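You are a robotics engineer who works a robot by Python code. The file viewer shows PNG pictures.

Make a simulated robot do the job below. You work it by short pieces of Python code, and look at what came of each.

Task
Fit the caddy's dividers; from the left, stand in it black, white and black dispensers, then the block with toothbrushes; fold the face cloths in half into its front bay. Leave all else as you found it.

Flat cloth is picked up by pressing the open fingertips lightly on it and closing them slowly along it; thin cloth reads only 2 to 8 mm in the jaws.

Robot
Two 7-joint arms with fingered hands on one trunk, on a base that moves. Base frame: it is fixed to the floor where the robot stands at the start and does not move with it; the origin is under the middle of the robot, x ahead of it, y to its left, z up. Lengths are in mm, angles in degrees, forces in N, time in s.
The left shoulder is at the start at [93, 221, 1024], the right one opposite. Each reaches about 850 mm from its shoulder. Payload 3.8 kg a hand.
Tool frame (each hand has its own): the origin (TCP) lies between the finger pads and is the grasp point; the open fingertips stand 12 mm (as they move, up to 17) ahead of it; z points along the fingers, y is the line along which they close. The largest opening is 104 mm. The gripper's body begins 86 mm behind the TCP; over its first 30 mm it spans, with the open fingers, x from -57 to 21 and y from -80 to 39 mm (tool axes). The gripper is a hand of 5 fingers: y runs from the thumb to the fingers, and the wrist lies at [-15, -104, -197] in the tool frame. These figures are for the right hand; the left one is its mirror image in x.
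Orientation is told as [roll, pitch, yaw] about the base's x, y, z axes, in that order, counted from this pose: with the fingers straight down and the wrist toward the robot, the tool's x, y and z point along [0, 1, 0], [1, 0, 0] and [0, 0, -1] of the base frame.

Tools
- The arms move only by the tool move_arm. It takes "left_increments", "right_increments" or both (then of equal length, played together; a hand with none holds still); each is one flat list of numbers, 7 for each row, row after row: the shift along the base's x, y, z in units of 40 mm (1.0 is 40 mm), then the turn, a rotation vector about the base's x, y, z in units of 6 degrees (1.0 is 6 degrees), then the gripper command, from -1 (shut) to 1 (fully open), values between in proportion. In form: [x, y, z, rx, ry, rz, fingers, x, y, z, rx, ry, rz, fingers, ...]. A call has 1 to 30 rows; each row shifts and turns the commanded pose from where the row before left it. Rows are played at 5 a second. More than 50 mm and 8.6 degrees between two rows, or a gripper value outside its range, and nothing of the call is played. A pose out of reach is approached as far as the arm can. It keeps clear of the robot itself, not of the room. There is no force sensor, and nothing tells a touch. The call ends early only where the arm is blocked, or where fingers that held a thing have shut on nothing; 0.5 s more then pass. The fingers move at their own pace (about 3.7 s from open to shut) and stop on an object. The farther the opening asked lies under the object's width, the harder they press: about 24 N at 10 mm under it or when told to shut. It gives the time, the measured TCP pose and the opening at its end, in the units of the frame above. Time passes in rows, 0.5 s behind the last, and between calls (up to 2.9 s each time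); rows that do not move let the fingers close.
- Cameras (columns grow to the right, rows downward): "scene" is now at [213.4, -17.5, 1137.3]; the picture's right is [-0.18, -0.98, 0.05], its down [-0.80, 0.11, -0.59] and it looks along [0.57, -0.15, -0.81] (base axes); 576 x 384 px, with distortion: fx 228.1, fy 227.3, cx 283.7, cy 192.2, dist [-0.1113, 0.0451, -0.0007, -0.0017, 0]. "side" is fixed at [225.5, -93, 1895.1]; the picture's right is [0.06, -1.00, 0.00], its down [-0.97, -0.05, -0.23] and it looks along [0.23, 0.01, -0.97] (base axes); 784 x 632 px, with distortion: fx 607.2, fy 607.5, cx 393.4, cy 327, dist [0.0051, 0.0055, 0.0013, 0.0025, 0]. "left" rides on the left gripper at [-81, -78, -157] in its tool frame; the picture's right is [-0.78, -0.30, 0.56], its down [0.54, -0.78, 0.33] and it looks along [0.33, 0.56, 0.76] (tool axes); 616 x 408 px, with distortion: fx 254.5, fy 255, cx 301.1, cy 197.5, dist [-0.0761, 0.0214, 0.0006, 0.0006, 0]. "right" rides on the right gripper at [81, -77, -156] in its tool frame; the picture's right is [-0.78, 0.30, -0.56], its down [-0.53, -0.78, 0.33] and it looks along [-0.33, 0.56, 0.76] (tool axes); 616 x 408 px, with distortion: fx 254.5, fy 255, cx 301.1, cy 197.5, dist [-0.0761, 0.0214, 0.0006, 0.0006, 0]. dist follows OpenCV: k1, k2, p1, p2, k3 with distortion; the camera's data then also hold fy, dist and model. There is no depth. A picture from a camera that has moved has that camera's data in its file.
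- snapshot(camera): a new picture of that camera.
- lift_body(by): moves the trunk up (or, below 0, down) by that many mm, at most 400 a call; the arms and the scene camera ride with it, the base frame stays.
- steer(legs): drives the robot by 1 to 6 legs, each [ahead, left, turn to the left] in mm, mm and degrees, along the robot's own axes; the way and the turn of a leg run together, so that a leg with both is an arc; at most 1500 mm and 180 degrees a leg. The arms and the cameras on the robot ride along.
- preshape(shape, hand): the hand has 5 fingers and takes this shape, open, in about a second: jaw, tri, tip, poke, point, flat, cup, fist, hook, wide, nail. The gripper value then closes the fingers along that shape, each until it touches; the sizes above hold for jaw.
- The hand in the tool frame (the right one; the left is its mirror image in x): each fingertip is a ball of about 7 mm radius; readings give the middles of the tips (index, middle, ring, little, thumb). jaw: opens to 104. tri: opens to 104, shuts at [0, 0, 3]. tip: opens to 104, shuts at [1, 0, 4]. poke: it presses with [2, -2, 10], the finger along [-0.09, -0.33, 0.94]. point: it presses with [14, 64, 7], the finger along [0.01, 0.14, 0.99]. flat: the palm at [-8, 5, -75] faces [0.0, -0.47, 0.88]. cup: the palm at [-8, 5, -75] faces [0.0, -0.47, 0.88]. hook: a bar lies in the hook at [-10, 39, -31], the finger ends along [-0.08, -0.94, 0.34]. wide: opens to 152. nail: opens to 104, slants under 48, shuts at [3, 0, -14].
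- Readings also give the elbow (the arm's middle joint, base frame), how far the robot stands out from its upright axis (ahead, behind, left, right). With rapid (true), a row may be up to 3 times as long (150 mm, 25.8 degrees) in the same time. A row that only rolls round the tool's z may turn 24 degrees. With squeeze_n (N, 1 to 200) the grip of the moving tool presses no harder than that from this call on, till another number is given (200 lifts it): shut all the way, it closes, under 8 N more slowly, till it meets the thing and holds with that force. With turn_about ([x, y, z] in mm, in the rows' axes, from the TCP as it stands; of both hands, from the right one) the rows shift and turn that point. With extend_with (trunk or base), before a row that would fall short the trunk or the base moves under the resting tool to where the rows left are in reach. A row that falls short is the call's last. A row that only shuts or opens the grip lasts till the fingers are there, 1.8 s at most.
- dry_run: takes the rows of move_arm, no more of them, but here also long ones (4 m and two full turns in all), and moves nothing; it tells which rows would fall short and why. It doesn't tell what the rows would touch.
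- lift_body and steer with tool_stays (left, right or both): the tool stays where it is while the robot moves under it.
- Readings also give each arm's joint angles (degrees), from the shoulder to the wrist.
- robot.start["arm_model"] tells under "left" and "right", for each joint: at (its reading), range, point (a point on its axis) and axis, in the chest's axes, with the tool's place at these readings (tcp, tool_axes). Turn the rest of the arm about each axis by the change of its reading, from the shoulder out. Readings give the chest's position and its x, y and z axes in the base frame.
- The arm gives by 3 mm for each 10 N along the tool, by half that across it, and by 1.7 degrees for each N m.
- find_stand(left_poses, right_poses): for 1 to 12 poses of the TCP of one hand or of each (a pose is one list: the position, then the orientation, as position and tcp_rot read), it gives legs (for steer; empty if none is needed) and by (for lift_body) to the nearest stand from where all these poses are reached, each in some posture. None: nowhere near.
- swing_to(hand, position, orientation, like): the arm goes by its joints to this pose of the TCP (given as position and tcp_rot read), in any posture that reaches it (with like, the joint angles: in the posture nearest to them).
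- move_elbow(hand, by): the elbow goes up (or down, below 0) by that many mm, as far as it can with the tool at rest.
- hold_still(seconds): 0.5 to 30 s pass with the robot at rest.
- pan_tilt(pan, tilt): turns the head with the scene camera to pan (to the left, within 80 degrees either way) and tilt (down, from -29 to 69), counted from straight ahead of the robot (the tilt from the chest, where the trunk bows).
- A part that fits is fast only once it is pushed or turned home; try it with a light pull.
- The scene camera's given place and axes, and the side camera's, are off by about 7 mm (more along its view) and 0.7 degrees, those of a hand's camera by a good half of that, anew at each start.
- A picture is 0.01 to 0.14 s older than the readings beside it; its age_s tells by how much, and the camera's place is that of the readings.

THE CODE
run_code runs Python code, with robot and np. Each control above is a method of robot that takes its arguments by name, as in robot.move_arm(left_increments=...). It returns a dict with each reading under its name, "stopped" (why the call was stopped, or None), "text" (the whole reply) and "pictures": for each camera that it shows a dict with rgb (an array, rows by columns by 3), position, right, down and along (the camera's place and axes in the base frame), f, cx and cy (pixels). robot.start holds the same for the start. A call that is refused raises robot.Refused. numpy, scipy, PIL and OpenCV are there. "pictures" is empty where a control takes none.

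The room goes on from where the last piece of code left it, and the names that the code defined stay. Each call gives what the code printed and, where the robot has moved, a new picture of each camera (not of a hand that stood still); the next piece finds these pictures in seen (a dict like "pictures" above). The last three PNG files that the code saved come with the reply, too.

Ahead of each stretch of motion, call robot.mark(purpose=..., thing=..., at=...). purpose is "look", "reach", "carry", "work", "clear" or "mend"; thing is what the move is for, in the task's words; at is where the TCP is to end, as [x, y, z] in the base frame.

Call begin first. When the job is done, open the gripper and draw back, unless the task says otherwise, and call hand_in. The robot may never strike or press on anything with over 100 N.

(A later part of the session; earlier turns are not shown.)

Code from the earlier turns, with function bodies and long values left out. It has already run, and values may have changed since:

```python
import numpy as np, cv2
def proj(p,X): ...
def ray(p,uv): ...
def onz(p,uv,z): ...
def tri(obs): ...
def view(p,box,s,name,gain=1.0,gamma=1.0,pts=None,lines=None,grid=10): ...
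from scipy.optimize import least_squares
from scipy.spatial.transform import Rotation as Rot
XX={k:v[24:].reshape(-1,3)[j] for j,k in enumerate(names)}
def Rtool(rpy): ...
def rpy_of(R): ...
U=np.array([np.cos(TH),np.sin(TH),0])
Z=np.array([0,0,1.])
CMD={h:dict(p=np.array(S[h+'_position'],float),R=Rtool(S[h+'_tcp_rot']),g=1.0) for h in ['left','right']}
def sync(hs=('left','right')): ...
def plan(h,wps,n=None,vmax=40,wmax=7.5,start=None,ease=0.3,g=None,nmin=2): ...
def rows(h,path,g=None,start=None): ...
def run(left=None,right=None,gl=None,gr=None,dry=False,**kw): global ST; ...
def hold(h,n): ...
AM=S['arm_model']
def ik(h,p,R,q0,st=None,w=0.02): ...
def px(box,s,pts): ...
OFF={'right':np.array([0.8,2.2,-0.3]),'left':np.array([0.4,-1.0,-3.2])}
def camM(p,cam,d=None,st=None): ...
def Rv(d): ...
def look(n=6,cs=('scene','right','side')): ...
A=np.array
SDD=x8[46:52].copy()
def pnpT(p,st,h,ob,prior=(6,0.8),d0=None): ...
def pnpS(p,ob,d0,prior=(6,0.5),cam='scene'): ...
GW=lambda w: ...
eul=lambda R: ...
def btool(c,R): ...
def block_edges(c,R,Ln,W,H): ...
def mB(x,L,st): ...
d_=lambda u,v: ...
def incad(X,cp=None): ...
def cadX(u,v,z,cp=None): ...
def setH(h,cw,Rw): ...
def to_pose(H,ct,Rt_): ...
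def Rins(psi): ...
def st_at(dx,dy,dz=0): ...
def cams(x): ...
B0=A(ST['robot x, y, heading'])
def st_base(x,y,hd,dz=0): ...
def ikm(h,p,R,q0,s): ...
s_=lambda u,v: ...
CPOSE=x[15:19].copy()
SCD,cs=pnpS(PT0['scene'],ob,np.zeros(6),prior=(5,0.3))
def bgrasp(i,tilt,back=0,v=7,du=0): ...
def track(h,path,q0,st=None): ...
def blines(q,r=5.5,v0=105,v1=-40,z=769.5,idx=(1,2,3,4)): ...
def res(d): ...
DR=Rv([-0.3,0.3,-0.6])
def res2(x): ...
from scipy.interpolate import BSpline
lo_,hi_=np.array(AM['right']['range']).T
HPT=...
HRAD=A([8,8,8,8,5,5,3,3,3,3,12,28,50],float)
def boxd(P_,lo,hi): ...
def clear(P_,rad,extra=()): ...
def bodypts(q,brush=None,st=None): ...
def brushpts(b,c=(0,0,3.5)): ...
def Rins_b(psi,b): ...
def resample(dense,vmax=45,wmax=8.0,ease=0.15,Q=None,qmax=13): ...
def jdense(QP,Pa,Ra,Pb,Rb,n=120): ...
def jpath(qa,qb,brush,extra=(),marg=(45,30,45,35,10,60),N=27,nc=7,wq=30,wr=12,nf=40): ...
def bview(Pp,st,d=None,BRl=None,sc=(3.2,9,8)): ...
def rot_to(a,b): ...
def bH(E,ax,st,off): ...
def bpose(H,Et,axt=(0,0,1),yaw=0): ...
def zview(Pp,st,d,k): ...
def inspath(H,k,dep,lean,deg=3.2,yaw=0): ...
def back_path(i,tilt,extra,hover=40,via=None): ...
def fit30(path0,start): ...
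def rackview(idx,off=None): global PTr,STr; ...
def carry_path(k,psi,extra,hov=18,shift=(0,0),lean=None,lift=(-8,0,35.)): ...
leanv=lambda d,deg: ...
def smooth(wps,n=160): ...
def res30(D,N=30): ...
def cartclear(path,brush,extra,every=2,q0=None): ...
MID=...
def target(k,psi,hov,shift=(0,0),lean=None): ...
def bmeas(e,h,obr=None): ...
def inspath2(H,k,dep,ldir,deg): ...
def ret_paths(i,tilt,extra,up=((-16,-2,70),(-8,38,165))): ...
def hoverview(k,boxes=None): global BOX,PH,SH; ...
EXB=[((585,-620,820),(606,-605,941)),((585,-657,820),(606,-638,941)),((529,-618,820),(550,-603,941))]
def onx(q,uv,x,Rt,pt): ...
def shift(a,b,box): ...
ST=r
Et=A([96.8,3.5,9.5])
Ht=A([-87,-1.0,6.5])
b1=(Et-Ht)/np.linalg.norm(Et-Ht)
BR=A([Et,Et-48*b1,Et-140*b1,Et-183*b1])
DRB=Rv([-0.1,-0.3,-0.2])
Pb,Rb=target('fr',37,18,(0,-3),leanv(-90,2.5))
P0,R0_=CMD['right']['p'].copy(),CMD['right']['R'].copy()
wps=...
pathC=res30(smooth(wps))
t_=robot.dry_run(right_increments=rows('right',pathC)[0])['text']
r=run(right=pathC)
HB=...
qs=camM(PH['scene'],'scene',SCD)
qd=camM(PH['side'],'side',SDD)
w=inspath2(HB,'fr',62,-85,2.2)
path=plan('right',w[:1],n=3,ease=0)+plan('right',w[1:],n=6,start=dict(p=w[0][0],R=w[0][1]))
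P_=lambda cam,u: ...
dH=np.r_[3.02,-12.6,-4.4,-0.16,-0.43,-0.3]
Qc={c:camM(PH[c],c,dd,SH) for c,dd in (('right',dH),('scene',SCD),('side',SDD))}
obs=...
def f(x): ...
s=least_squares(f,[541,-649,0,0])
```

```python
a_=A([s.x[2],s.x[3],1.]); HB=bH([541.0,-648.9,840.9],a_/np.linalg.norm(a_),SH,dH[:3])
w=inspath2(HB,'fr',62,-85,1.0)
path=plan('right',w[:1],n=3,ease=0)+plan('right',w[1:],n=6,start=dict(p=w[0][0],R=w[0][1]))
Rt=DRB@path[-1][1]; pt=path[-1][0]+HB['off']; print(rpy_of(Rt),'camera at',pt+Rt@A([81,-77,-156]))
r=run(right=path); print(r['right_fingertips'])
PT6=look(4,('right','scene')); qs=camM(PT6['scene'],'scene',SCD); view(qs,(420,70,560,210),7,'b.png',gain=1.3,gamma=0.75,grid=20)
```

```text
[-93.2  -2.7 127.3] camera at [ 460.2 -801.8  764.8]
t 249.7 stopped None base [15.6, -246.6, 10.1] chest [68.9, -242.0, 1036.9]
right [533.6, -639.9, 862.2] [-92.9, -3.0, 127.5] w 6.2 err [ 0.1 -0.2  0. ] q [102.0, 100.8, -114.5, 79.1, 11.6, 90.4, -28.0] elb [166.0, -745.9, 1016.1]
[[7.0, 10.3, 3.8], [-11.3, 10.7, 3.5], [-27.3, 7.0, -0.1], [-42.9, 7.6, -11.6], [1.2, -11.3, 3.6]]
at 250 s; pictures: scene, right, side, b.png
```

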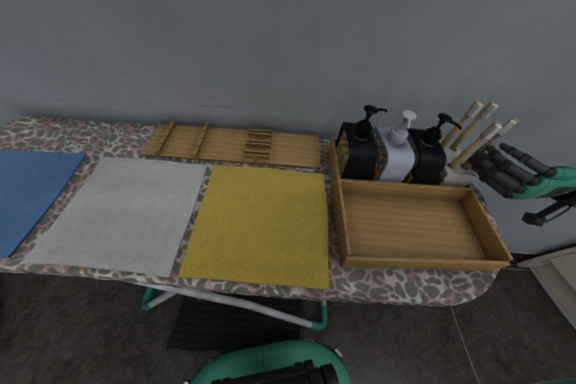

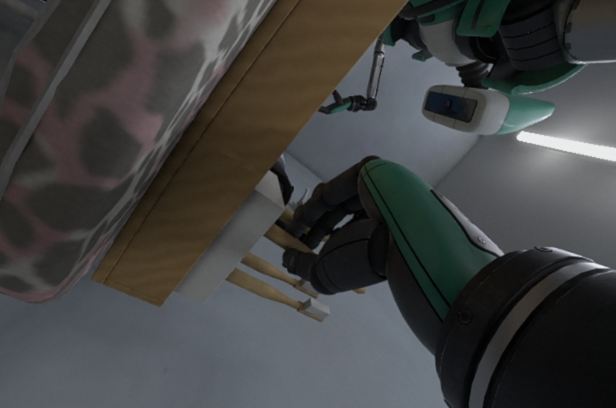

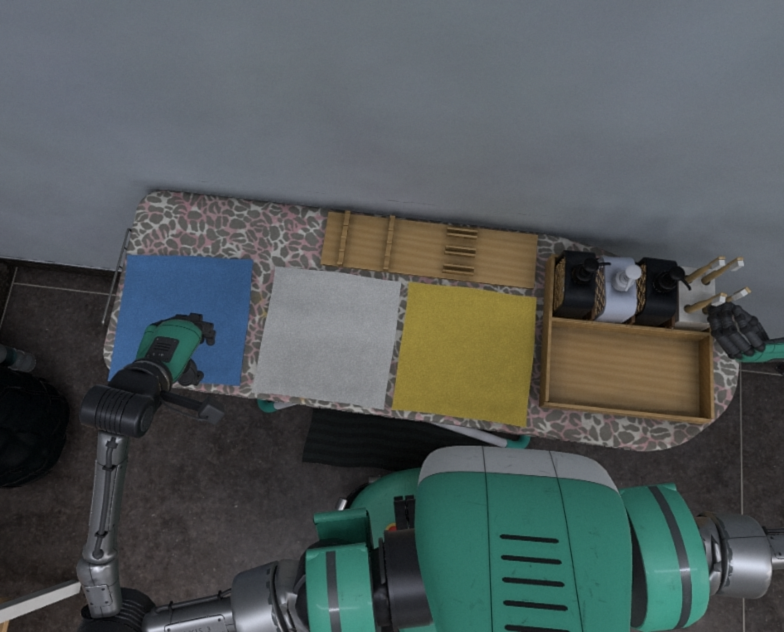

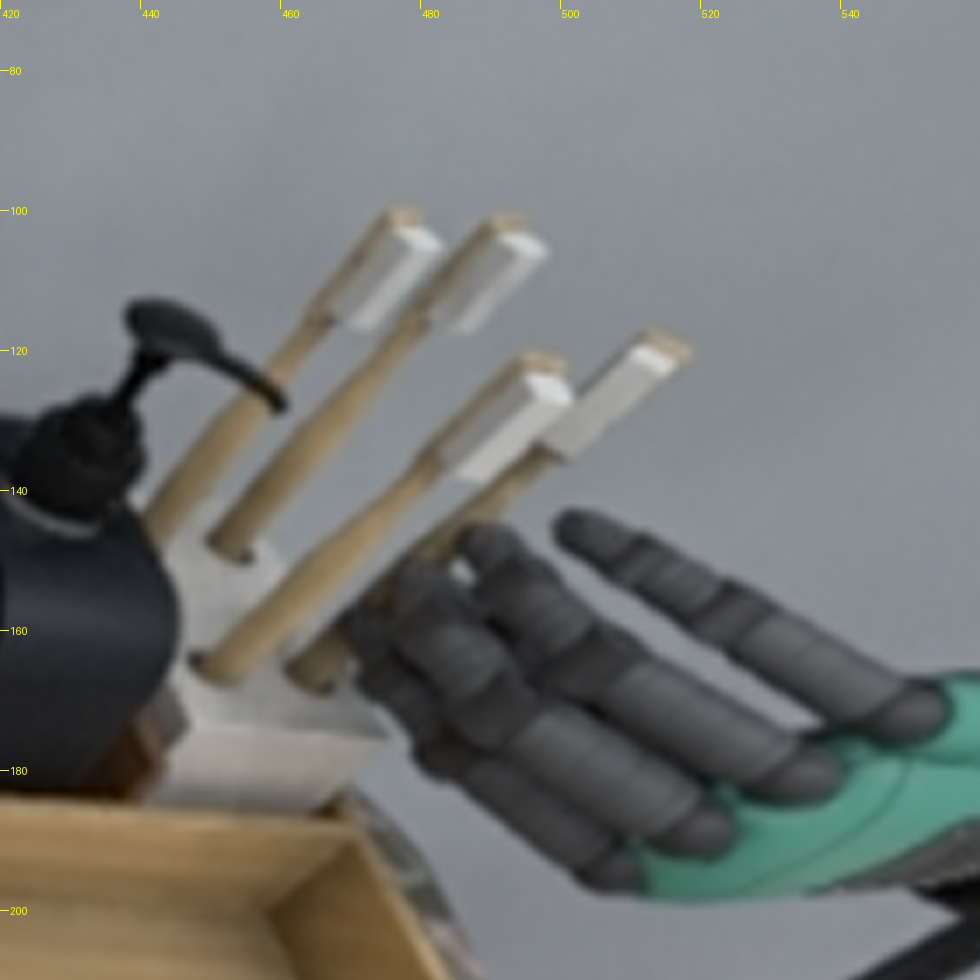

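```python
print(CPOSE)
bay=[cadX(u,v,753.4) for u,v in ((393,-335.9),(545,-335.9),(545,-625),(393,-625))]; print(np.round(bay,1))
BC=np.mean(bay,0); BU_=(bay[1]-bay[0])/np.linalg.norm(bay[1]-bay[0]); BYAW=np.degrees(np.arctan2(BU_[1],BU_[0])); print(BC,BYAW)
HS=88; ROLL=8
def pair(c,yaw,pitch,z,du=0,hs=None,roll=None):
    hs=HS if hs is None else hs; roll=ROLL if roll is None else roll
    u=A([np.cos(np.radians(yaw)),np.sin(np.radians(yaw)),0]); v=np.cross(Z,u); o={}
    for h,s_ in (('left',1),('right',-1)):
        R=Rv([0,0,yaw])@Rv([0,pitch,0])@Rv([-s_*roll,0,0])@Rtool((0,0,0))
        o[h]=(A([c[0],c[1],z])+du*u+s_*hs*v,R)
    return o
YC=A([452.3,-217.3]); keys=[pair(YC,-3.9,0,765),pair(YC,-3.9,-10,935,du=-20),pair(BC,BYAW,-25,935,du=30),pair(BC,BYAW,-35,865,du=55),pair(BC,BYAW,-18,780,du=-35)]
q0={'left':A([95,40,-85,110,20,-95,40.]),'right':A([95,40,-85,110,20,-95,40.])}
print(ST['left_joint angles'],np.array(AM['left']['range']).tolist())
for bx in (-90,-130,-170,-210):
  for by in (-340,):
    s_=st_base(bx,by,-3)
    for h in ('left','right'):
        q=A(ST['left_joint angles']) if h=='left' else q0[h]; o=[]
        for k in keys:
            q,e,m=ikm(h,k[h][0]-OFF[h],k[h][1],q,s_); o.append((np.round(q).astype(int).tolist(),round(float(e),1),round(m)))
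        print(bx,by,h,o)
```

```text
[-5.3 -2.1 -0.   1.1]
[[ 363.4 -365.   753.4]
 [ 515.2 -371.4  753.4]
 [ 503.1 -660.2  753.4]
 [ 351.2 -653.9  753.4]]
[ 433.2 -512.6  753.4] -2.403355761724674
[128.3, 101.9, -78.8, 120.8, 99.5, -82.6, 6.0] [[-66.0, 170.0], [-23.0, 147.0], [-147.0, 147.0], [2.0, 144.0], [-164.0, 164.0], [-115.0, 115.0], [-172.0, 172.0]]
-90 -340 left [([96, 52, -88, 117, 52, -62, 66], 0.0, 27), ([111, 57, -77, 127, 64, -72, 65], 0.0, 17), ([117, -1, -90, 98, 38, -83, 96], 0.0, 22), ([98, -1, -91, 97, 9, -83, 95], 0.0, 22), ([90, 0, -93, 105, 17, -90, 97], 0.0, 23)]
-90 -340 right [([76, 47, -69, 126, 36, -87, 84], 0.0, 18), ([122, 50, -86, 133, 60, -90, 95], 0.0, 11), ([120, 113, -90, 136, 63, -46, 43], 0.0, 8), ([129, 115, -119, 135, 27, -30, 61], 0.0, 9), ([107, 122, -109, 142, 36, -30, 57], 0.0, 2)]
-130 -340 left [([97, 47, -88, 108, 55, -59, 62], 0.0, 36), ([111, 52, -78, 119, 63, -70, 62], 0.0, 25), ([116, -2, -90, 91, 37, -78, 92], 0.0, 21), ([98, -2, -91, 90, 9, -76, 93], 0.0, 21), ([89, 0, -90, 99, 17, -85, 93], 0.0, 23)]
-130 -340 right [([78, 45, -68, 118, 37, -84, 79], 0.0, 26), ([113, 48, -79, 126, 55, -90, 87], 0.0, 18), ([112, 105, -85, 128, 61, -44, 47], 0.0, 16), ([116, 104, -108, 127, 20, -28, 75], 0.0, 17), ([104, 113, -105, 135, 35, -31, 62], 0.0, 9)]
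-170 -340 left [([99, 42, -89, 98, 58, -57, 57], 0.0, 46), ([111, 48, -80, 109, 64, -67, 58], 0.0, 35), ([115, -3, -90, 82, 38, -72, 87], 0.0, 20), ([99, -4, -91, 80, 11, -69, 91], 0.0, 19), ([91, -1, -90, 91, 20, -78, 91], 0.0, 22)]
-170 -340 right [([79, 42, -68, 109, 38, -81, 75], 0.0, 34), ([105, 45, -72, 118, 51, -90, 80], 0.0, 25), ([103, 97, -78, 120, 60, -42, 47], 0.0, 24), ([100, 96, -93, 119, 18, -27, 81], 0.0, 25), ([92, 104, -93, 128, 34, -30, 68], 0.0, 16)]
-210 -340 left [([100, 36, -90, 87, 62, -54, 51], 0.0, 57), ([112, 43, -82, 99, 65, -64, 54], 0.0, 45), ([114, -6, -90, 71, 39, -66, 83], 0.0, 17), ([100, -7, -90, 70, 12, -62, 90], 0.0, 16), ([93, -3, -90, 83, 22, -72, 88], 0.0, 20)]
-210 -340 right [([80, 38, -67, 99, 39, -77, 70], 0.0, 38), ([97, 40, -64, 110, 46, -90, 72], 0.0, 25), ([93, 90, -68, 112, 60, -42, 45], 0.0, 32), ([83, 89, -75, 111, 21, -26, 78], 0.0, 33), ([78, 97, -78, 121, 37, -30, 68], 0.0, 23)]
at 250 s; pictures: none, as the robot has not moved
```

```python
print(B0)
PP=look(8,('scene','side')); qs=camM(PP['scene'],'scene',SCD); qd=camM(PP['side'],'side',SDD)
def seg(q,P_,close=True,n=8):
    P_=list(P_)+([P_[0]] if close else []); return proj(q,np.concatenate([[A(a)+(A(b)-A(a))*t for t in np.linspace(0,1,n)] for a,b in zip(P_[:-1],P_[1:])]))
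rim=[cadX(u,v,z) for u,v,z in ((393,-335.9,783.4),(545,-335.9,793.6),(545,-625,793.6),(393,-625,783.4))]
CL={'Y':[XX[k] for k in ('Y_bl','Y_br','Y_fr','Y_fl')],'W':[XX[k] for k in ('W_bl','W_br','W_fr','W_fl')]}
print({k:np.round(v,1).tolist() for k,v in CL.items()},[np.round(XX[k],1) for k in ('L_bl','L_br','L_fr')])
view(qd,(385,265,745,440),3.6,'a.png',gain=1.3,gamma=0.8,lines=[seg(qd,bay),seg(qd,rim),seg(qd,CL['Y'])],grid=20)
view(qs,(170,140,530,310),3.6,'b.png',gain=1.3,gamma=0.8,lines=[seg(qs,bay),seg(qs,rim),seg(qs,CL['Y'])],grid=20)
view(qd,(90,240,420,420),3.8,'c.png',gain=1.3,gamma=0.8,lines=[seg(qd,CL['W'])],pts=proj(qd,[XX[k] for k in ('L_bl','L_br','L_fr')]),grid=20)
```

```text
[  13.2 -320.8    0.4]
{'Y': [[586.9, -100.6, 748.8], [569.8, -352.4, 748.7], [317.4, -334.7, 749.1], [333.8, -82.0, 748.7]], 'W': [[603.5, 167.0, 749.1], [586.5, -85.7, 748.9], [334.2, -67.5, 748.8], [351.4, 184.2, 748.9]]} [array([610.3, 465.3, 749. ]), array([614.2, 213.1, 748.7]), array([362.4, 208.1, 748.7])]
at 250 s; pictures: a.png, b.png, c.png
```

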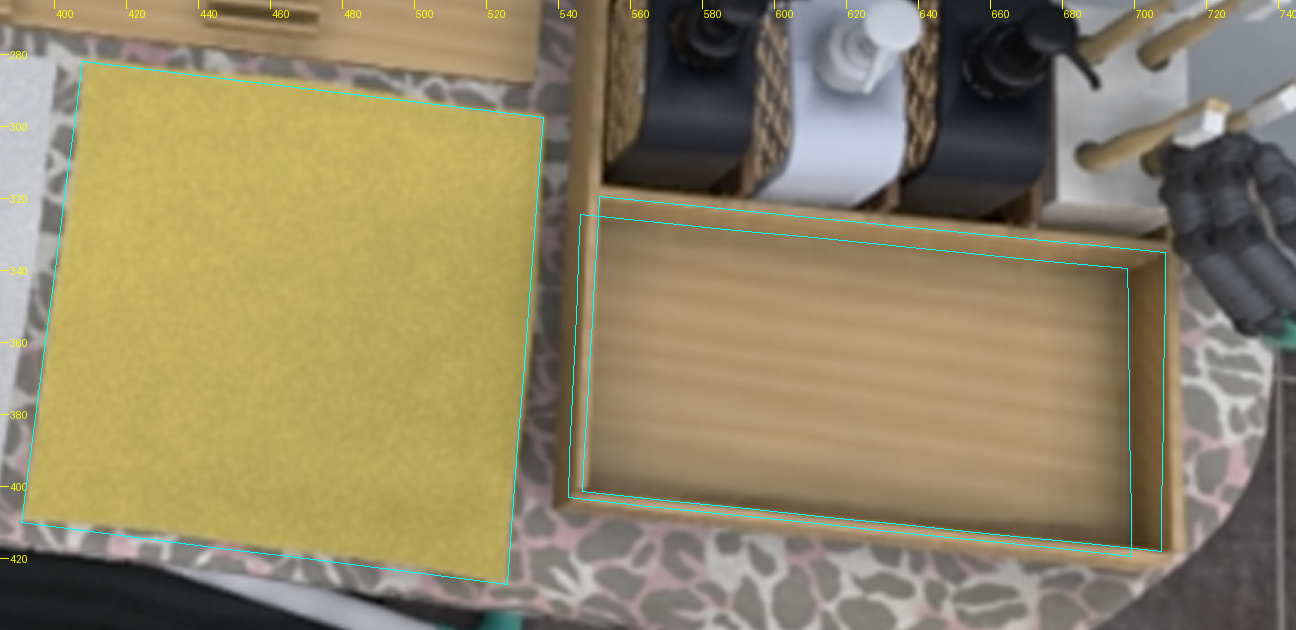

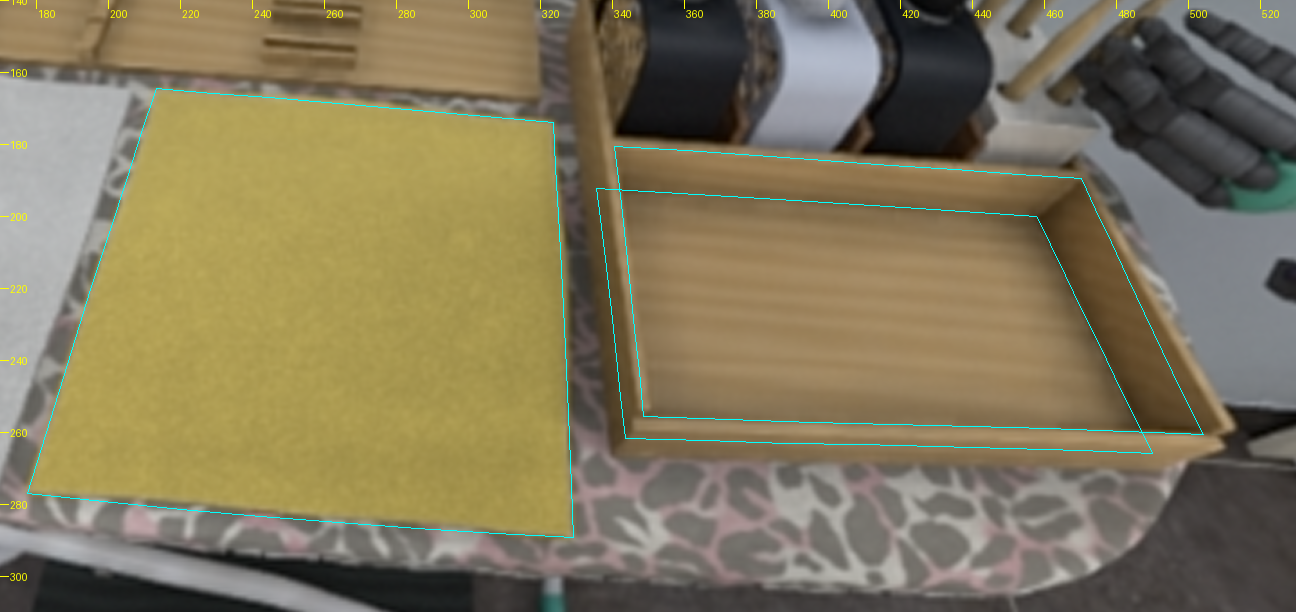

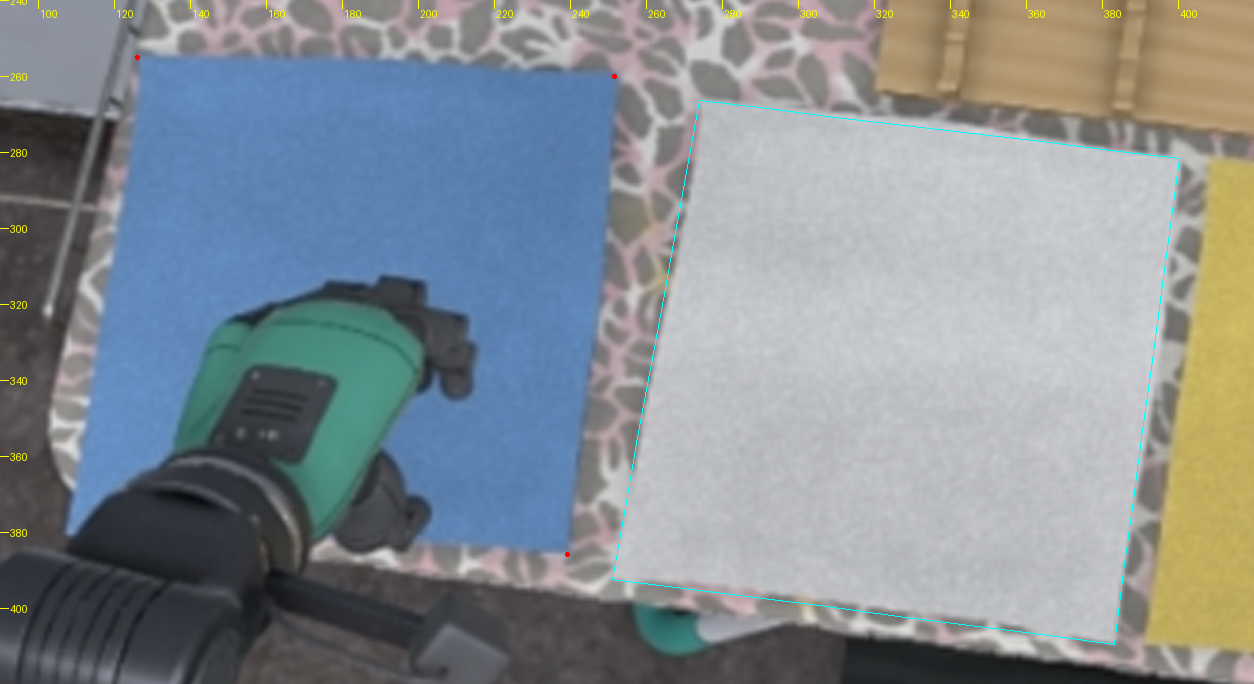

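```python
B0=A(ST['robot x, y, heading'],float); print(B0)
HS=83; ROLL=9
uY=A([np.cos(np.radians(-3.9)),np.sin(np.radians(-3.9)),0]); vY=np.cross(Z,uY); YC=np.mean(CL['Y'],0); print(YC)
wallpt=cadX(470,-335.9+8,790); print('caddy wall from cloth centre',(wallpt-YC)@vY, onz(qd,(385+566/3.6,265+330/3.6),750),(onz(qd,(385+566/3.6,265+330/3.6),750)-YC)@vY)
YH=YC+12*vY
keys=[pair(YH,-3.9,0,765),pair(YH,-3.9,-10,935,du=-20),pair(BC,BYAW,-25,935,du=30),pair(BC,BYAW,-35,865,du=55),pair(BC,BYAW,-18,780,du=-35)]
for bx in (-110,-150,-190):
  for by in (-370,-420):
    s_=st_base(bx,by,-3)
    for h in ('left','right'):
        q=A([100,45,-85,110,50,-65,60.]); o=[]
        for k in keys:
            q,e,m=ikm(h,k[h][0]-OFF[h],k[h][1],q,s_); o.append((np.round(q).astype(int).tolist(),round(float(e),1),round(m)))
        print(bx,by,h,o)
```

```text
[  15.6 -246.6   10.1]
[ 452.  -217.4  748.8]
caddy wall from cloth centre -143.28007856600883 [ 452.7 -364.6  750. ] -146.7374990609003
-110 -370 left [([95, 81, -88, 117, 65, -49, 47], 0.0, 27), ([109, 89, -75, 126, 77, -62, 44], 0.0, 18), ([109, 32, -83, 119, 34, -85, 89], 0.0, 25), ([101, 32, -94, 118, 10, -79, 98], 0.0, 26), ([95, 32, -95, 126, 19, -86, 102], 0.0, 18)]
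-110 -370 right [([95, 11, -87, 95, 41, -81, 90], 0.0, 34), ([116, 11, -83, 104, 53, -90, 94], 0.0, 25), ([111, 74, -85, 131, 45, -58, 71], 0.0, 13), ([97, 73, -89, 130, 10, -49, 89], 0.0, 14), ([92, 80, -94, 139, 21, -53, 85], 0.0, 5)]
-110 -420 left [([96, 86, -88, 113, 72, -46, 36], 0.0, 31), ([108, 94, -75, 122, 83, -59, 33], 0.0, 22), ([106, 42, -80, 125, 34, -82, 86], 0.0, 19), ([97, 42, -90, 124, 8, -76, 95], 0.0, 20), ([92, 44, -93, 133, 17, -82, 98], 0.0, 11)]
-110 -420 right [([96, 1, -89, 86, 43, -80, 92], 0.0, 24), ([117, 2, -84, 95, 53, -90, 95], 0.0, 25), ([112, 65, -86, 131, 41, -65, 78], 0.0, 13), ([98, 64, -91, 130, 9, -58, 92], 0.0, 14), ([93, 69, -95, 139, 18, -62, 90], 0.0, 5)]
-150 -370 left [([95, 74, -86, 108, 67, -49, 43], 0.0, 36), ([107, 82, -75, 118, 75, -61, 42], 0.0, 26), ([107, 30, -82, 112, 33, -80, 85], 0.0, 32), ([99, 31, -91, 110, 10, -73, 94], 0.0, 34), ([93, 32, -92, 119, 20, -80, 97], 0.0, 25)]
-150 -370 right [([96, 9, -87, 86, 43, -76, 85], 0.0, 32), ([109, 9, -78, 96, 47, -90, 85], 0.0, 25), ([103, 68, -77, 122, 45, -57, 67], 0.0, 22), ([89, 67, -80, 121, 13, -47, 83], 0.0, 23), ([85, 74, -84, 131, 24, -52, 80], 0.0, 13)]
-150 -420 left [([95, 79, -86, 104, 75, -46, 33], 0.0, 40), ([107, 87, -74, 114, 81, -59, 32], 0.0, 30), ([105, 40, -79, 117, 34, -77, 81], 0.0, 27), ([95, 40, -87, 116, 9, -70, 91], 0.0, 28), ([90, 43, -89, 125, 19, -77, 93], 0.0, 19)]
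-150 -420 right [([98, -1, -90, 77, 45, -75, 87], 0.0, 22), ([120, 1, -88, 87, 56, -83, 91], 0.0, 24), ([116, 60, -91, 123, 42, -60, 77], 0.0, 21), ([103, 60, -95, 121, 11, -54, 92], 0.0, 23), ([99, 65, -99, 131, 22, -59, 90], 0.0, 13)]
-190 -370 left [([94, 68, -84, 98, 70, -50, 39], 0.0, 46), ([106, 75, -74, 109, 75, -61, 39], 0.0, 35), ([106, 28, -81, 103, 33, -75, 80], 0.0, 40), ([97, 29, -88, 102, 10, -67, 91], 0.0, 42), ([92, 31, -89, 112, 21, -75, 92], 0.0, 32)]
-190 -370 right [([96, 5, -87, 75, 45, -71, 79], 0.0, 28), ([110, 7, -79, 87, 48, -84, 81], 0.0, 30), ([103, 62, -78, 113, 45, -55, 64], 0.0, 31), ([89, 61, -78, 112, 15, -44, 80], 0.0, 32), ([86, 68, -83, 123, 27, -50, 77], 0.0, 21)]
-190 -420 left [([93, 72, -83, 94, 77, -47, 29], 0.0, 50), ([105, 80, -73, 105, 80, -59, 30], 0.0, 39), ([103, 37, -77, 109, 34, -73, 77], 0.0, 35), ([93, 38, -83, 107, 9, -64, 87], 0.0, 37), ([89, 41, -86, 118, 20, -72, 88], 0.0, 26)]
-190 -420 right [([99, -5, -90, 65, 48, -69, 81], 0.0, 18), ([120, -1, -89, 77, 57, -78, 86], 0.0, 22), ([117, 55, -93, 114, 43, -56, 75], 0.0, 30), ([103, 55, -94, 112, 13, -50, 91], 0.0, 32), ([101, 60, -99, 123, 25, -55, 88], 0.0, 21)]
at 250 s; pictures: none, as the robot has not moved
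```

```python
Pc,Rc=CMD['right']['p'].copy(),CMD['right']['R'].copy()
Pr=Pc-Rc[:,2]*44+A([0,0,30.])
p1=hold('right',1)+plan('right',[(Pc-Rc[:,2]*18+A([0,0,4.]),None),(Pr,None)],n=4,ease=0.25)
robot.mark(purpose='clear',thing='toothbrush',at=[float(x) for x in Pr])
r=run(right=p1,gr=GW(20)); assert not r['stopped']
def leg(to,frm=None):
    x,y,hd=ST['robot x, y, heading'] if frm is None else frm; th=np.radians(to[2]-hd)
    d=Rv([0,0,-hd-np.degrees(th)/2])@A([to[0]-x,to[1]-y,0])/np.sinc(th/2/np.pi)
    return [float(d[0]),float(d[1]),float(np.degrees(th))]
L_=leg((-165,-385,-3)); print(L_)
robot.mark(purpose='reach',thing='yellow face cloth',at=[446.,-293.,765.])
r=robot.steer(legs=[L_]); ST=r; sync(); print(r['text'])
```

```text
t 252.1 stopped None base [15.6, -246.6, 10.1] chest [68.7, -242.0, 1037.2]
right [498.5, -666.7, 889.7] [-92.8, -2.9, 127.5] w 19.2 err [-0.1 -0.3 -0.2] q [105.4, 108.6, -112.0, 81.2, 6.9, 94.1, -22.1] elb [126.9, -745.9, 1016.0]
[-189.235032079737, -127.22870004559785, -13.1]
time_s: 254.3
left_position: [287.7, -25.3, 991.0]
left_tcp_rot: [0.2, -0.3, -18.6]
left_width: 40.6
left_shape: jaw
left_fingertips: [[-6.2, 26.4, 4.0], [10.9, 26.8, 3.8], [27.3, 27.1, 1.0], [42.2, 30.0, -12.5], [-0.5, -27.7, 3.0]]
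left_joint angles: [128.3, 102.0, -78.8, 120.8, 99.4, -82.6, 6.0]
left_elbow: [-74.0, 118.0, 1020.0]
right_position: [209.1, -905.9, 890.0]
right_tcp_rot: [-92.9, -3.0, 114.1]
right_width: 19.2
right_shape: wide
right_fingertips: [[5.6, 17.6, 4.1], [-11.3, 16.7, 4.3], [-26.8, 16.7, 0.5], [-43.2, 19.8, -11.5], [0.3, -17.6, 2.4]]
right_joint angles: [105.5, 108.5, -112.0, 81.2, 6.9, 94.1, -22.2]
right_elbow: [-170.1, -897.1, 1015.9]
trunk travel left (down, up): [-120.0, 337.0]
robot x, y, heading: [-163.5, -391.8, -3.4]
stands out: [500.0, 350.0, 570.0, 730.0]
chest position: [-111.3, -394.0, 1037.3]
chest axes: [[0.9552, -0.0575, -0.2903], [0.0603, 0.9982, 0.0007], [0.2897, -0.0182, 0.9569]]
head pan, tilt: [-10.8, 37.3]
at 254 s; pictures: scene, right, left, side
```

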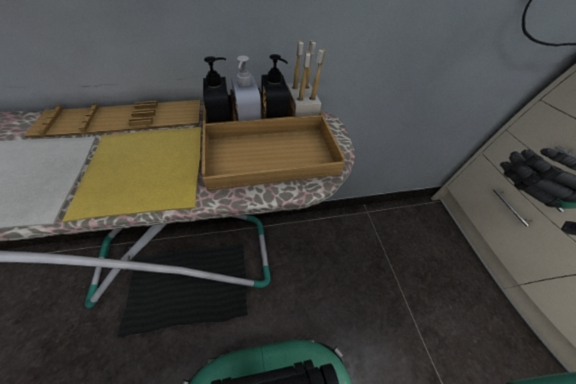

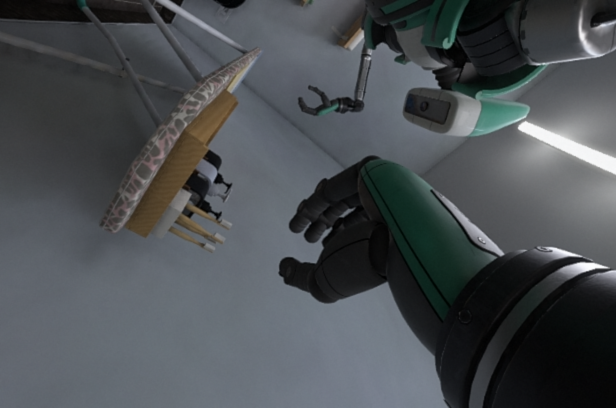

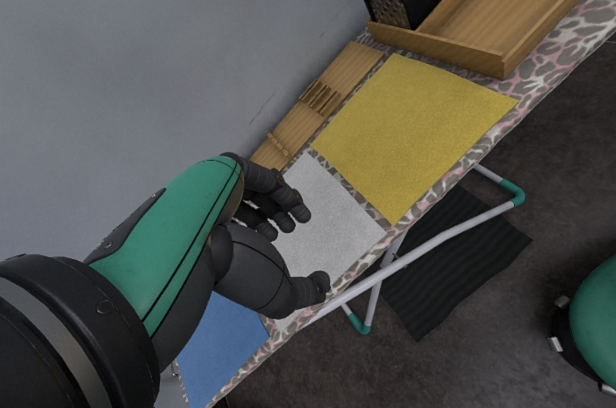

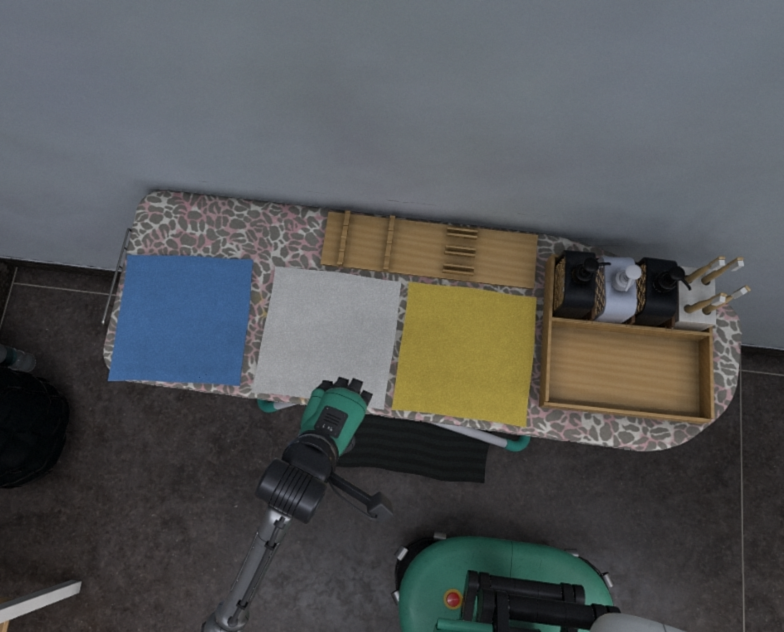

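```python
B0=A(ST['robot x, y, heading'],float)
PP=look(8,('scene','side','left'))
qs=camM(PP['scene'],'scene',SCD); qd=camM(PP['side'],'side',SDD)
ks=['Y_bl','Y_br','Y_fr','Y_fl','W_br','W_fr','nB_fr','C_fr','C_fl0']
view(qs,(40,30,370,235),3.9,'a.png',gain=1.3,gamma=0.8,pts=proj(qs,[XX[k] for k in ks]),lines=[seg(qs,rim)],grid=20); print({k:np.round((proj(qs,XX[k])[0]-(40,30))*3.9).tolist() for k in ks})
ql=camM(PP['left'],'left',OFF['left'])
view(ql,(260,0,600,260),3.7,'b.png',gain=1.3,gamma=0.8,pts=proj(ql,[XX[k] for k in ks]),grid=20); print({k:np.round((proj(ql,XX[k])[0]-(260,0))*3.7).tolist() for k in ks})
view(qd,(95,240,275,400),6,'c.png',gain=1.3,gamma=0.8,grid=20)
def clear(P_,rad,extra=()):
    bx,by,hd=ST['robot x, y, heading']; Pb_=(P_-[bx,by,0])@Rv([0,0,hd])
    u=P_@U; out=[733-u, P_[:,2]-750, boxd(P_,(520,-665,740),(625,-325,945)), boxd(P_,(345,-675,740),(640,-355,795)), boxd(Pb_,(-100,-190,800),(250,190,1300))]
    out+=[boxd(P_,*b) for b in extra]
    return np.array(out)-rad
YH=YC+7*vY
def cmdpair(k): return {h:(k[h][0]-OFF[h],(DR.T if h=='right' else np.eye(3))@k[h][1]) for h in k}
OFF['right']=A([6.5,-3,-11.]); OFF['left']=A([6.5,-2,-11.])
hv=cmdpair(pair(YH,-3.9,-2,795)); hv0=cmdpair(pair(YH,-3.9,-4,850,du=-5))
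P0,R0_=CMD['right']['p'].copy(),CMD['right']['R'].copy()
wr=[(P0,R0_),((320,-760,945),(-88,-8,106)),((385,-625,975),(-81,-20,97)),((415,-510,965),(-64,-30,78)),((428,-425,930),(-36,-32,48)),((433,-350,885),(-8,-18,16)),hv0['right'],hv['right']]
pR=res30(smooth(wr)); print(len(pR))
N=len(pR)
pL=plan('left',[(hv0['left'][0]+[-25,25,35],hv0['left'][1]),hv['left']],n=N)
tr=track('right',pR,A(ST['right_joint angles']))
for i in range(0,N,2):
    p,R=pR[i]; P_=p+OFF['right']+HPT@R.T; print(i,np.round(p),np.round(rpy_of(R)),np.round(tr[i][0]).astype(int).tolist(),round(tr[i][1],1),np.round(clear(P_,HRAD).min(1)))
print(robot.dry_run(left_increments=rows('left',pL)[0],right_increments=rows('right',pR)[0])['text'])
```

```text
{'Y_bl': [244.0, 411.0], 'Y_br': [630.0, 379.0], 'Y_fr': [610.0, 692.0], 'Y_fl': [89.0, 750.0], 'W_br': [219.0, 414.0], 'W_fr': [55.0, 754.0], 'nB_fr': [1100.0, 285.0], 'C_fr': [1182.0, 500.0], 'C_fl0': [641.0, 614.0]}
{'Y_bl': [188.0, 549.0], 'Y_br': [503.0, 206.0], 'Y_fr': [975.0, 388.0], 'Y_fl': [496.0, 857.0], 'W_br': [171.0, 569.0], 'W_fr': [471.0, 882.0], 'nB_fr': [1085.0, -550.0], 'C_fr': [1941.0, -802.0], 'C_fl0': [878.0, 317.0]}
29
0 [ 212. -903.  891.] [-93.  -3. 114.] [105, 109, -112, 82, 7, 93, -22] 0.0 [443.  10. 368. 253. 293.]
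2 [ 233. -880.  902.] [-92.  -3. 113.] [106, 110, -109, 89, 6, 86, -19] 0.0 [423.  22. 337. 228. 277.]
4 [ 273. -830.  922.] [-91.  -5. 110.] [106, 110, -105, 100, 6, 72, -15] 0.0 [386.  45. 275. 183. 248.]
6 [ 320. -760.  945.] [-88.  -8. 106.] [107, 107, -102, 112, 8, 52, -9] 0.0 [343.  71. 199. 149. 207.]
8 [ 360. -685.  967.] [-85. -14. 102.] [109, 100, -101, 121, 16, 33, -7] 0.0 [307.  94. 137. 145. 195.]
10 [ 392. -604.  975.] [-79. -22.  95.] [109, 88, -100, 129, 58, 12, -40] 0.1 [281. 111. 105. 117. 149.]
12 [ 412. -525.  967.] [-67. -29.  81.] [138, 67, -129, 132, 150, 28, -109] 0.0 [266. 129.  84. 128. 105.]
14 [ 422. -469.  953.] [-53. -33.  66.] [153, 39, -144, 130, 161, 47, -83] 10.6 [251. 148.  74. 124. 102.]
16 [ 428. -428.  931.] [-37. -32.  49.] [150, 30, -144, 125, 161, 47, -65] 41.6 [240. 152.  56. 107. 107.]
18 [ 431. -392.  911.] [-23. -27.  33.] [149, 24, -144, 118, 161, 38, -46] 70.7 [234. 132.  46.  87. 119.]
20 [ 432. -361.  891.] [-12. -20.  20.] [153, 12, -144, 101, 161, 6, -16] 88.1 [231. 113.  42.  68. 138.]
22 [ 434. -325.  878.] [ -1. -13.   8.] [153, -4, -133, 97, 76, -40, 101] 0.0 [226.  99.  35.  60. 158.]
24 [ 435. -293.  868.] [ 8. -6. -2.] [147, -6, -129, 87, 87, -44, 100] 0.0 [228.  89.  36.  61. 176.]
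26 [ 439. -290.  823.] [10. -3. -3.] [141, -8, -131, 84, 86, -41, 102] 0.0 [222.  44.  30.  17. 189.]
28 [ 440. -290.  806.] [ 9. -2. -3.] [139, -9, -133, 83, 85, -41, 103] 0.0 [221.  27.  29.   7. 192.]
every row is in reach
left fingertips at the last pose, as now bent (base frame): [[479.0, -134.0, 803.0], [480.0, -117.0, 800.0], [481.0, -101.0, 801.0], [485.0, -84.0, 811.0], [424.0, -124.0, 801.0]]
right fingertips at the last pose, as now bent (base frame): [[458.0, -284.0, 803.0], [457.0, -301.0, 801.0], [456.0, -317.0, 802.0], [458.0, -335.0, 811.0], [423.0, -288.0, 802.0]]
at 254 s; pictures: scene, side, a.png, b.png, c.png
```

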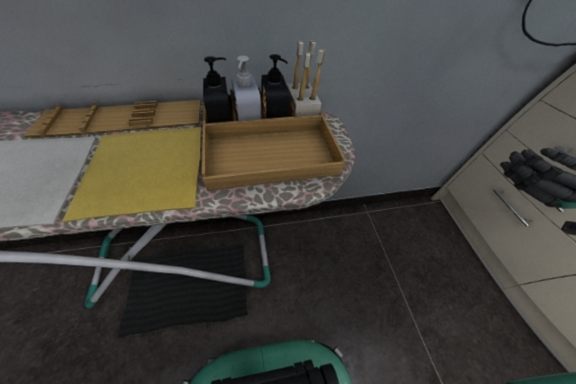

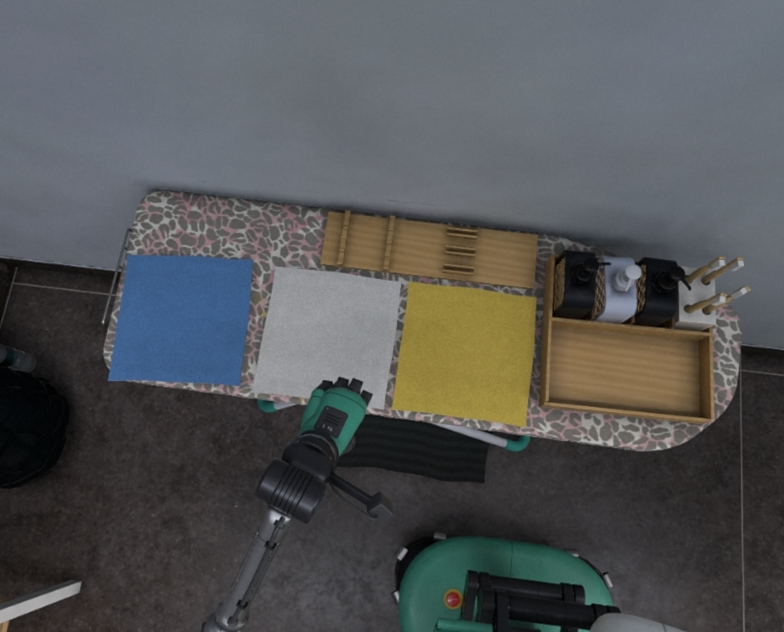

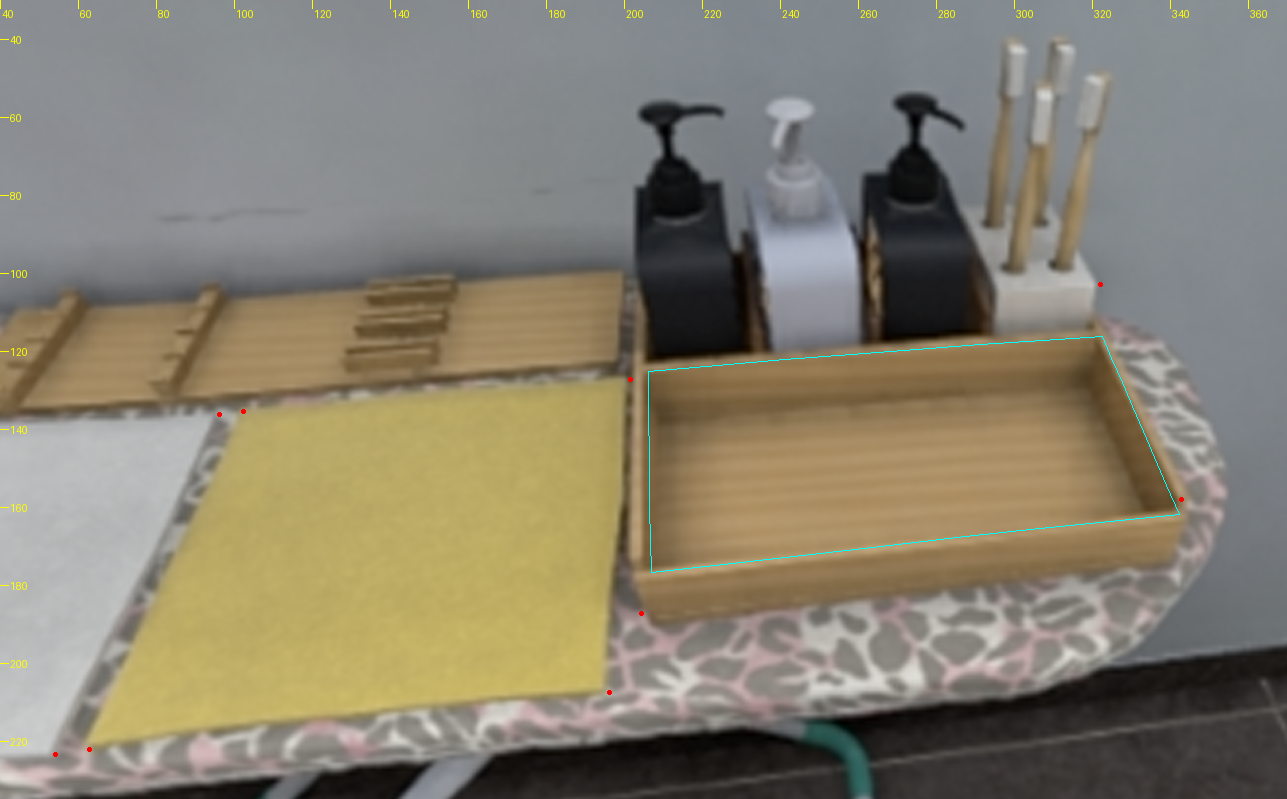

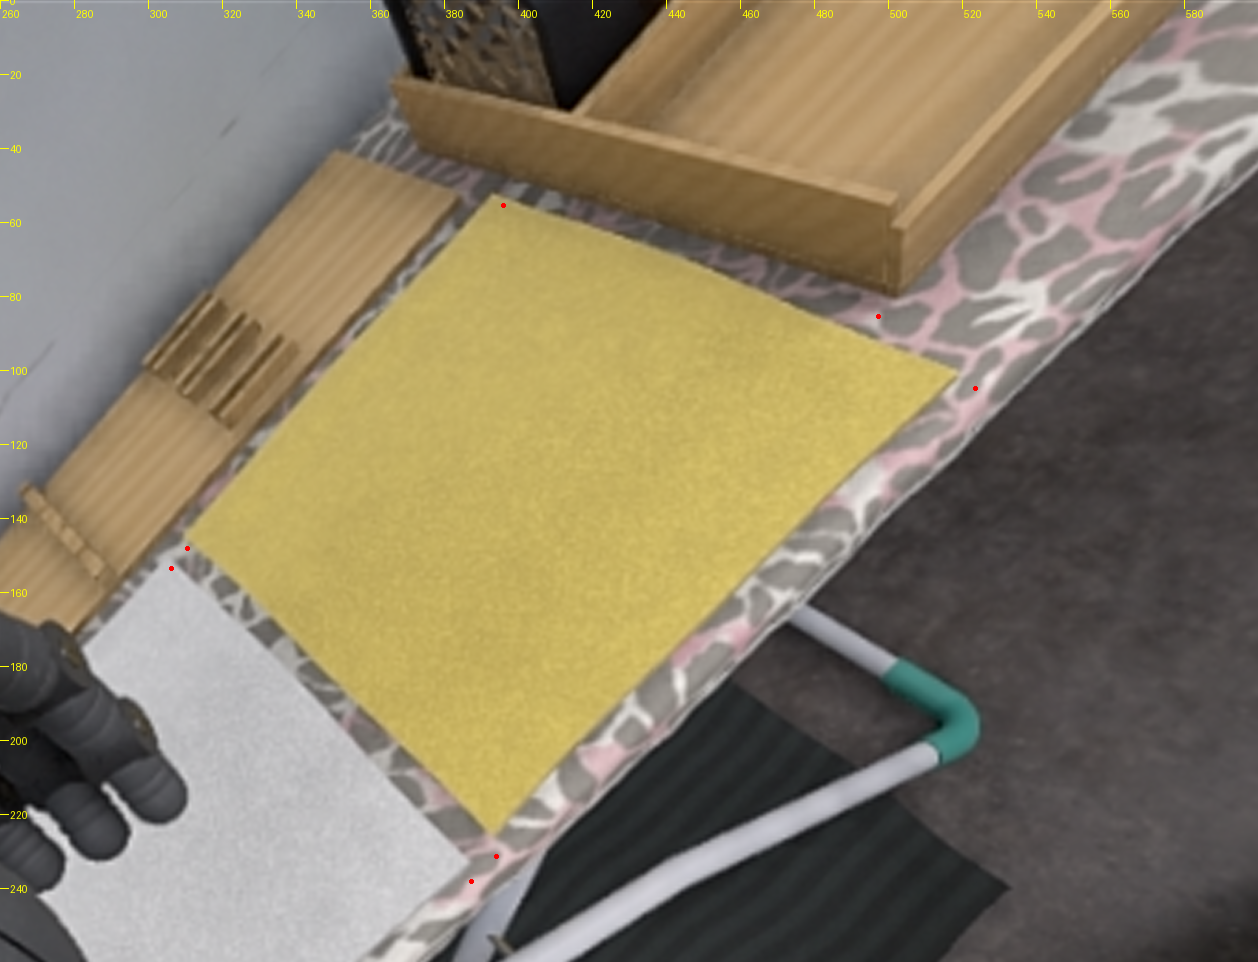

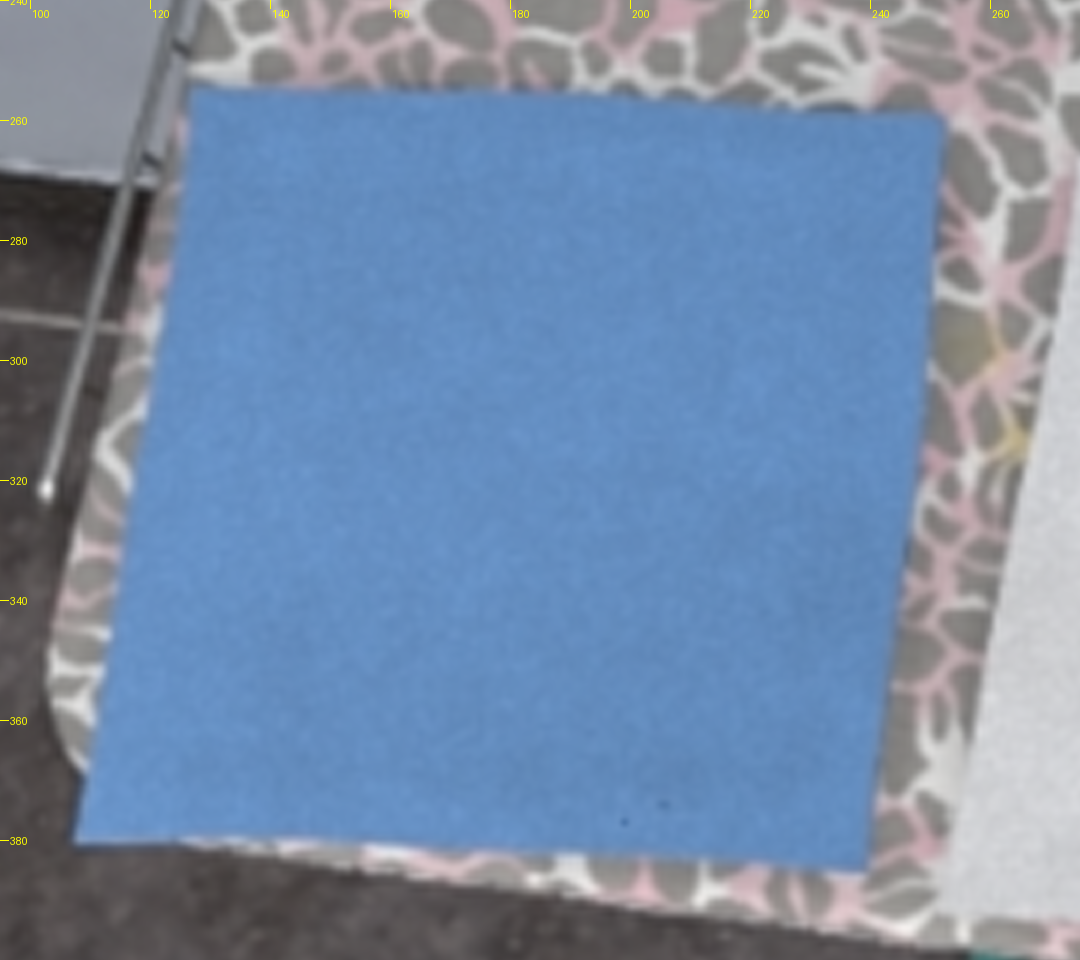

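```python
SCD,qs=pnpS(PP['scene'],px((40,30),3.9,dict(Y_bl=(237,409),Y_br=(623,377),Y_fr=(603,688),Y_fl=(86,745),W_br=(213,412),W_fr=(52,748),nB_fr=(1093,284))),SCD)
dl,ql=pnpT(PP['left'],ST,'left',px((260,0),3.7,dict(Y_bl=(184,537),Y_br=(493,194),Y_fr=(960,374),Y_fl=(492,836),W_br=(167,557),W_fr=(470,860))))
bl_=px((95,240),6,dict(bl=(190,86),br=(946,116),fr=(866,872),fl=(75,843)))
CL['L']=[onz(qd,bl_[k],749) for k in ('bl','br','fr','fl')]; print(np.round(CL['L'],1))
qa=A(ST['right_joint angles']); Pb,Rb=hv0['right']; qb,e=ik('right',Pb,Rb,A([98,8,-87,82,43,-78,85.])); print(qb,e)
def jpath2(qa,qb,N=25,nc=6,wq=22,wr=10,nf=60,marg=(45,40,45,35,60)):
    s=np.linspace(0,1,N); k=3; t=np.r_[[0]*k,np.linspace(0,1,nc-k+1),[1]*k]
    Bm=lambda s: BSpline.design_matrix(s,t,k).toarray(); B=Bm(s)
    gre=A([t[i+1:i+k+1].mean() for i in range(nc)]); C0=qa+np.outer(gre,qb-qa)
    def mk(x): C=C0.copy(); C[1:-1]+=x.reshape(-1,7); return C
    ends=[clear(*bodypts(q)[2:]) for q in (qa,qb)]; mg=A(marg,float)[:,None]; lin=np.linspace(qa,qb,N)
    def f(x):
        Q=B@mk(x); bp=[bodypts(q) for q in Q]
        Ps=A([b[0] for b in bp]); Rs=Rot.from_matrix(A([b[1] for b in bp])); W=np.degrees((Rs[1:]*Rs[:-1].inv()).as_rotvec())
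        r=[(np.diff(Ps,axis=0)/30).ravel(),(np.diff(Ps,2,axis=0)/8).ravel(),(W/wr).ravel(),(np.diff(W,axis=0)/2).ravel(),(np.diff(Q,axis=0)/wq).ravel(),((Q-lin)[:,[0,2,4]]/25).ravel()]
        for i in range(1,N-1):
            m=np.minimum(mg,np.minimum(ends[0]+s[i]*250,ends[1]+(1-s[i])*250))
            r+=[np.maximum(0,m-clear(bp[i][2],bp[i][3])).ravel()/8,np.maximum(0,15-np.minimum(Q[i]-lo_,hi_-Q[i]))/3]
        return np.concatenate(r)
    o=least_squares(f,np.zeros((nc-2)*7),max_nfev=nf,x_scale=10.0); C=mk(o.x)
    return lambda s: Bm(np.clip(np.atleast_1d(s),0,1))@C
QP=jpath2(qa,qb)
for q in QP(np.linspace(0,1,13)):
    p,R,P_,rad=bodypts(q); print(np.round(q).astype(int).tolist(),np.round(p),np.round(rpy_of(R)),np.round(clear(P_,rad).min(1)))
```

```text
d [-2.82, -4.1, 4.61, -0.2, 0.35, -0.06] {'Y_bl': [0.3, -0.2], 'Y_br': [0.3, -0.1], 'Y_fr': [0.1, -0.0], 'Y_fl': [-0.2, 0.0], 'W_br': [0.2, -0.1], 'W_fr': [-0.1, 0.4], 'nB_fr': [-0.4, -0.1]}
d [2.17, -0.38, -7.19, 0.01, 0.87, -0.36] {'Y_bl': [-0.1, -0.2], 'Y_br': [0.3, 0.2], 'Y_fr': [-0.2, -0.4], 'Y_fl': [0.3, 0.1], 'W_br': [0.1, -0.1], 'W_fr': [-0.3, 0.4]}
[[611.7 464.3 749. ]
 [615.9 211.3 749. ]
 [363.5 208.1 749. ]
 [358.  460.  749. ]]
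[102.8   6.5 -82.6  86.2  46.4 -80.6  82.9] 0.0009083813443214013
[106, 108, -112, 81, 7, 94, -22] [ 216. -909.  880.] [-93.  -3. 114.] [445.   9. 372. 257. 256.]
[104, 112, -108, 96, 8, 78, -8] [ 250. -859.  892.] [-86. -13. 109.] [414.  29. 315. 207. 252.]
[104, 112, -105, 107, 10, 62, 2] [ 282. -808.  897.] [-78. -22. 103.] [385.  47. 260. 162. 220.]
[103, 110, -104, 116, 13, 47, 11] [ 313. -758.  896.] [-69. -30.  95.] [357.  64. 210. 121. 196.]
[103, 104, -102, 123, 17, 30, 19] [ 341. -708.  891.] [-57. -36.  85.] [325.  83. 163.  89. 161.]
[103, 97, -100, 127, 21, 14, 27] [ 366. -658.  886.] [-43. -39.  72.] [295. 106. 123.  71. 119.]
[104, 87, -98, 129, 25, -3, 36] [ 386. -607.  882.] [-29. -38.  59.] [272. 111.  96.  66. 102.]
[104, 76, -95, 129, 29, -20, 45] [ 401. -556.  877.] [-17. -35.  47.] [256. 107.  77.  62. 114.]
[104, 63, -92, 127, 32, -36, 54] [ 410. -505.  872.] [ -7. -30.  35.] [247. 104.  65.  59. 126.]
[104, 50, -89, 123, 36, -52, 64] [ 415. -453.  866.] [ -0. -24.  25.] [242.  98.  58.  53. 105.]
[103, 36, -86, 115, 39, -65, 72] [ 420. -401.  860.] [  4. -18.  15.] [239.  93.  52.  48. 105.]
[103, 21, -84, 103, 42, -75, 79] [ 428. -346.  856.] [  7. -11.   5.] [235.  88.  46.  44. 103.]
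[103, 6, -83, 86, 46, -81, 83] [ 442. -293.  850.] [ 9. -4. -3.] [227.  82.  35.  53.  77.]
at 254 s; pictures: none, as the robot has not moved
```

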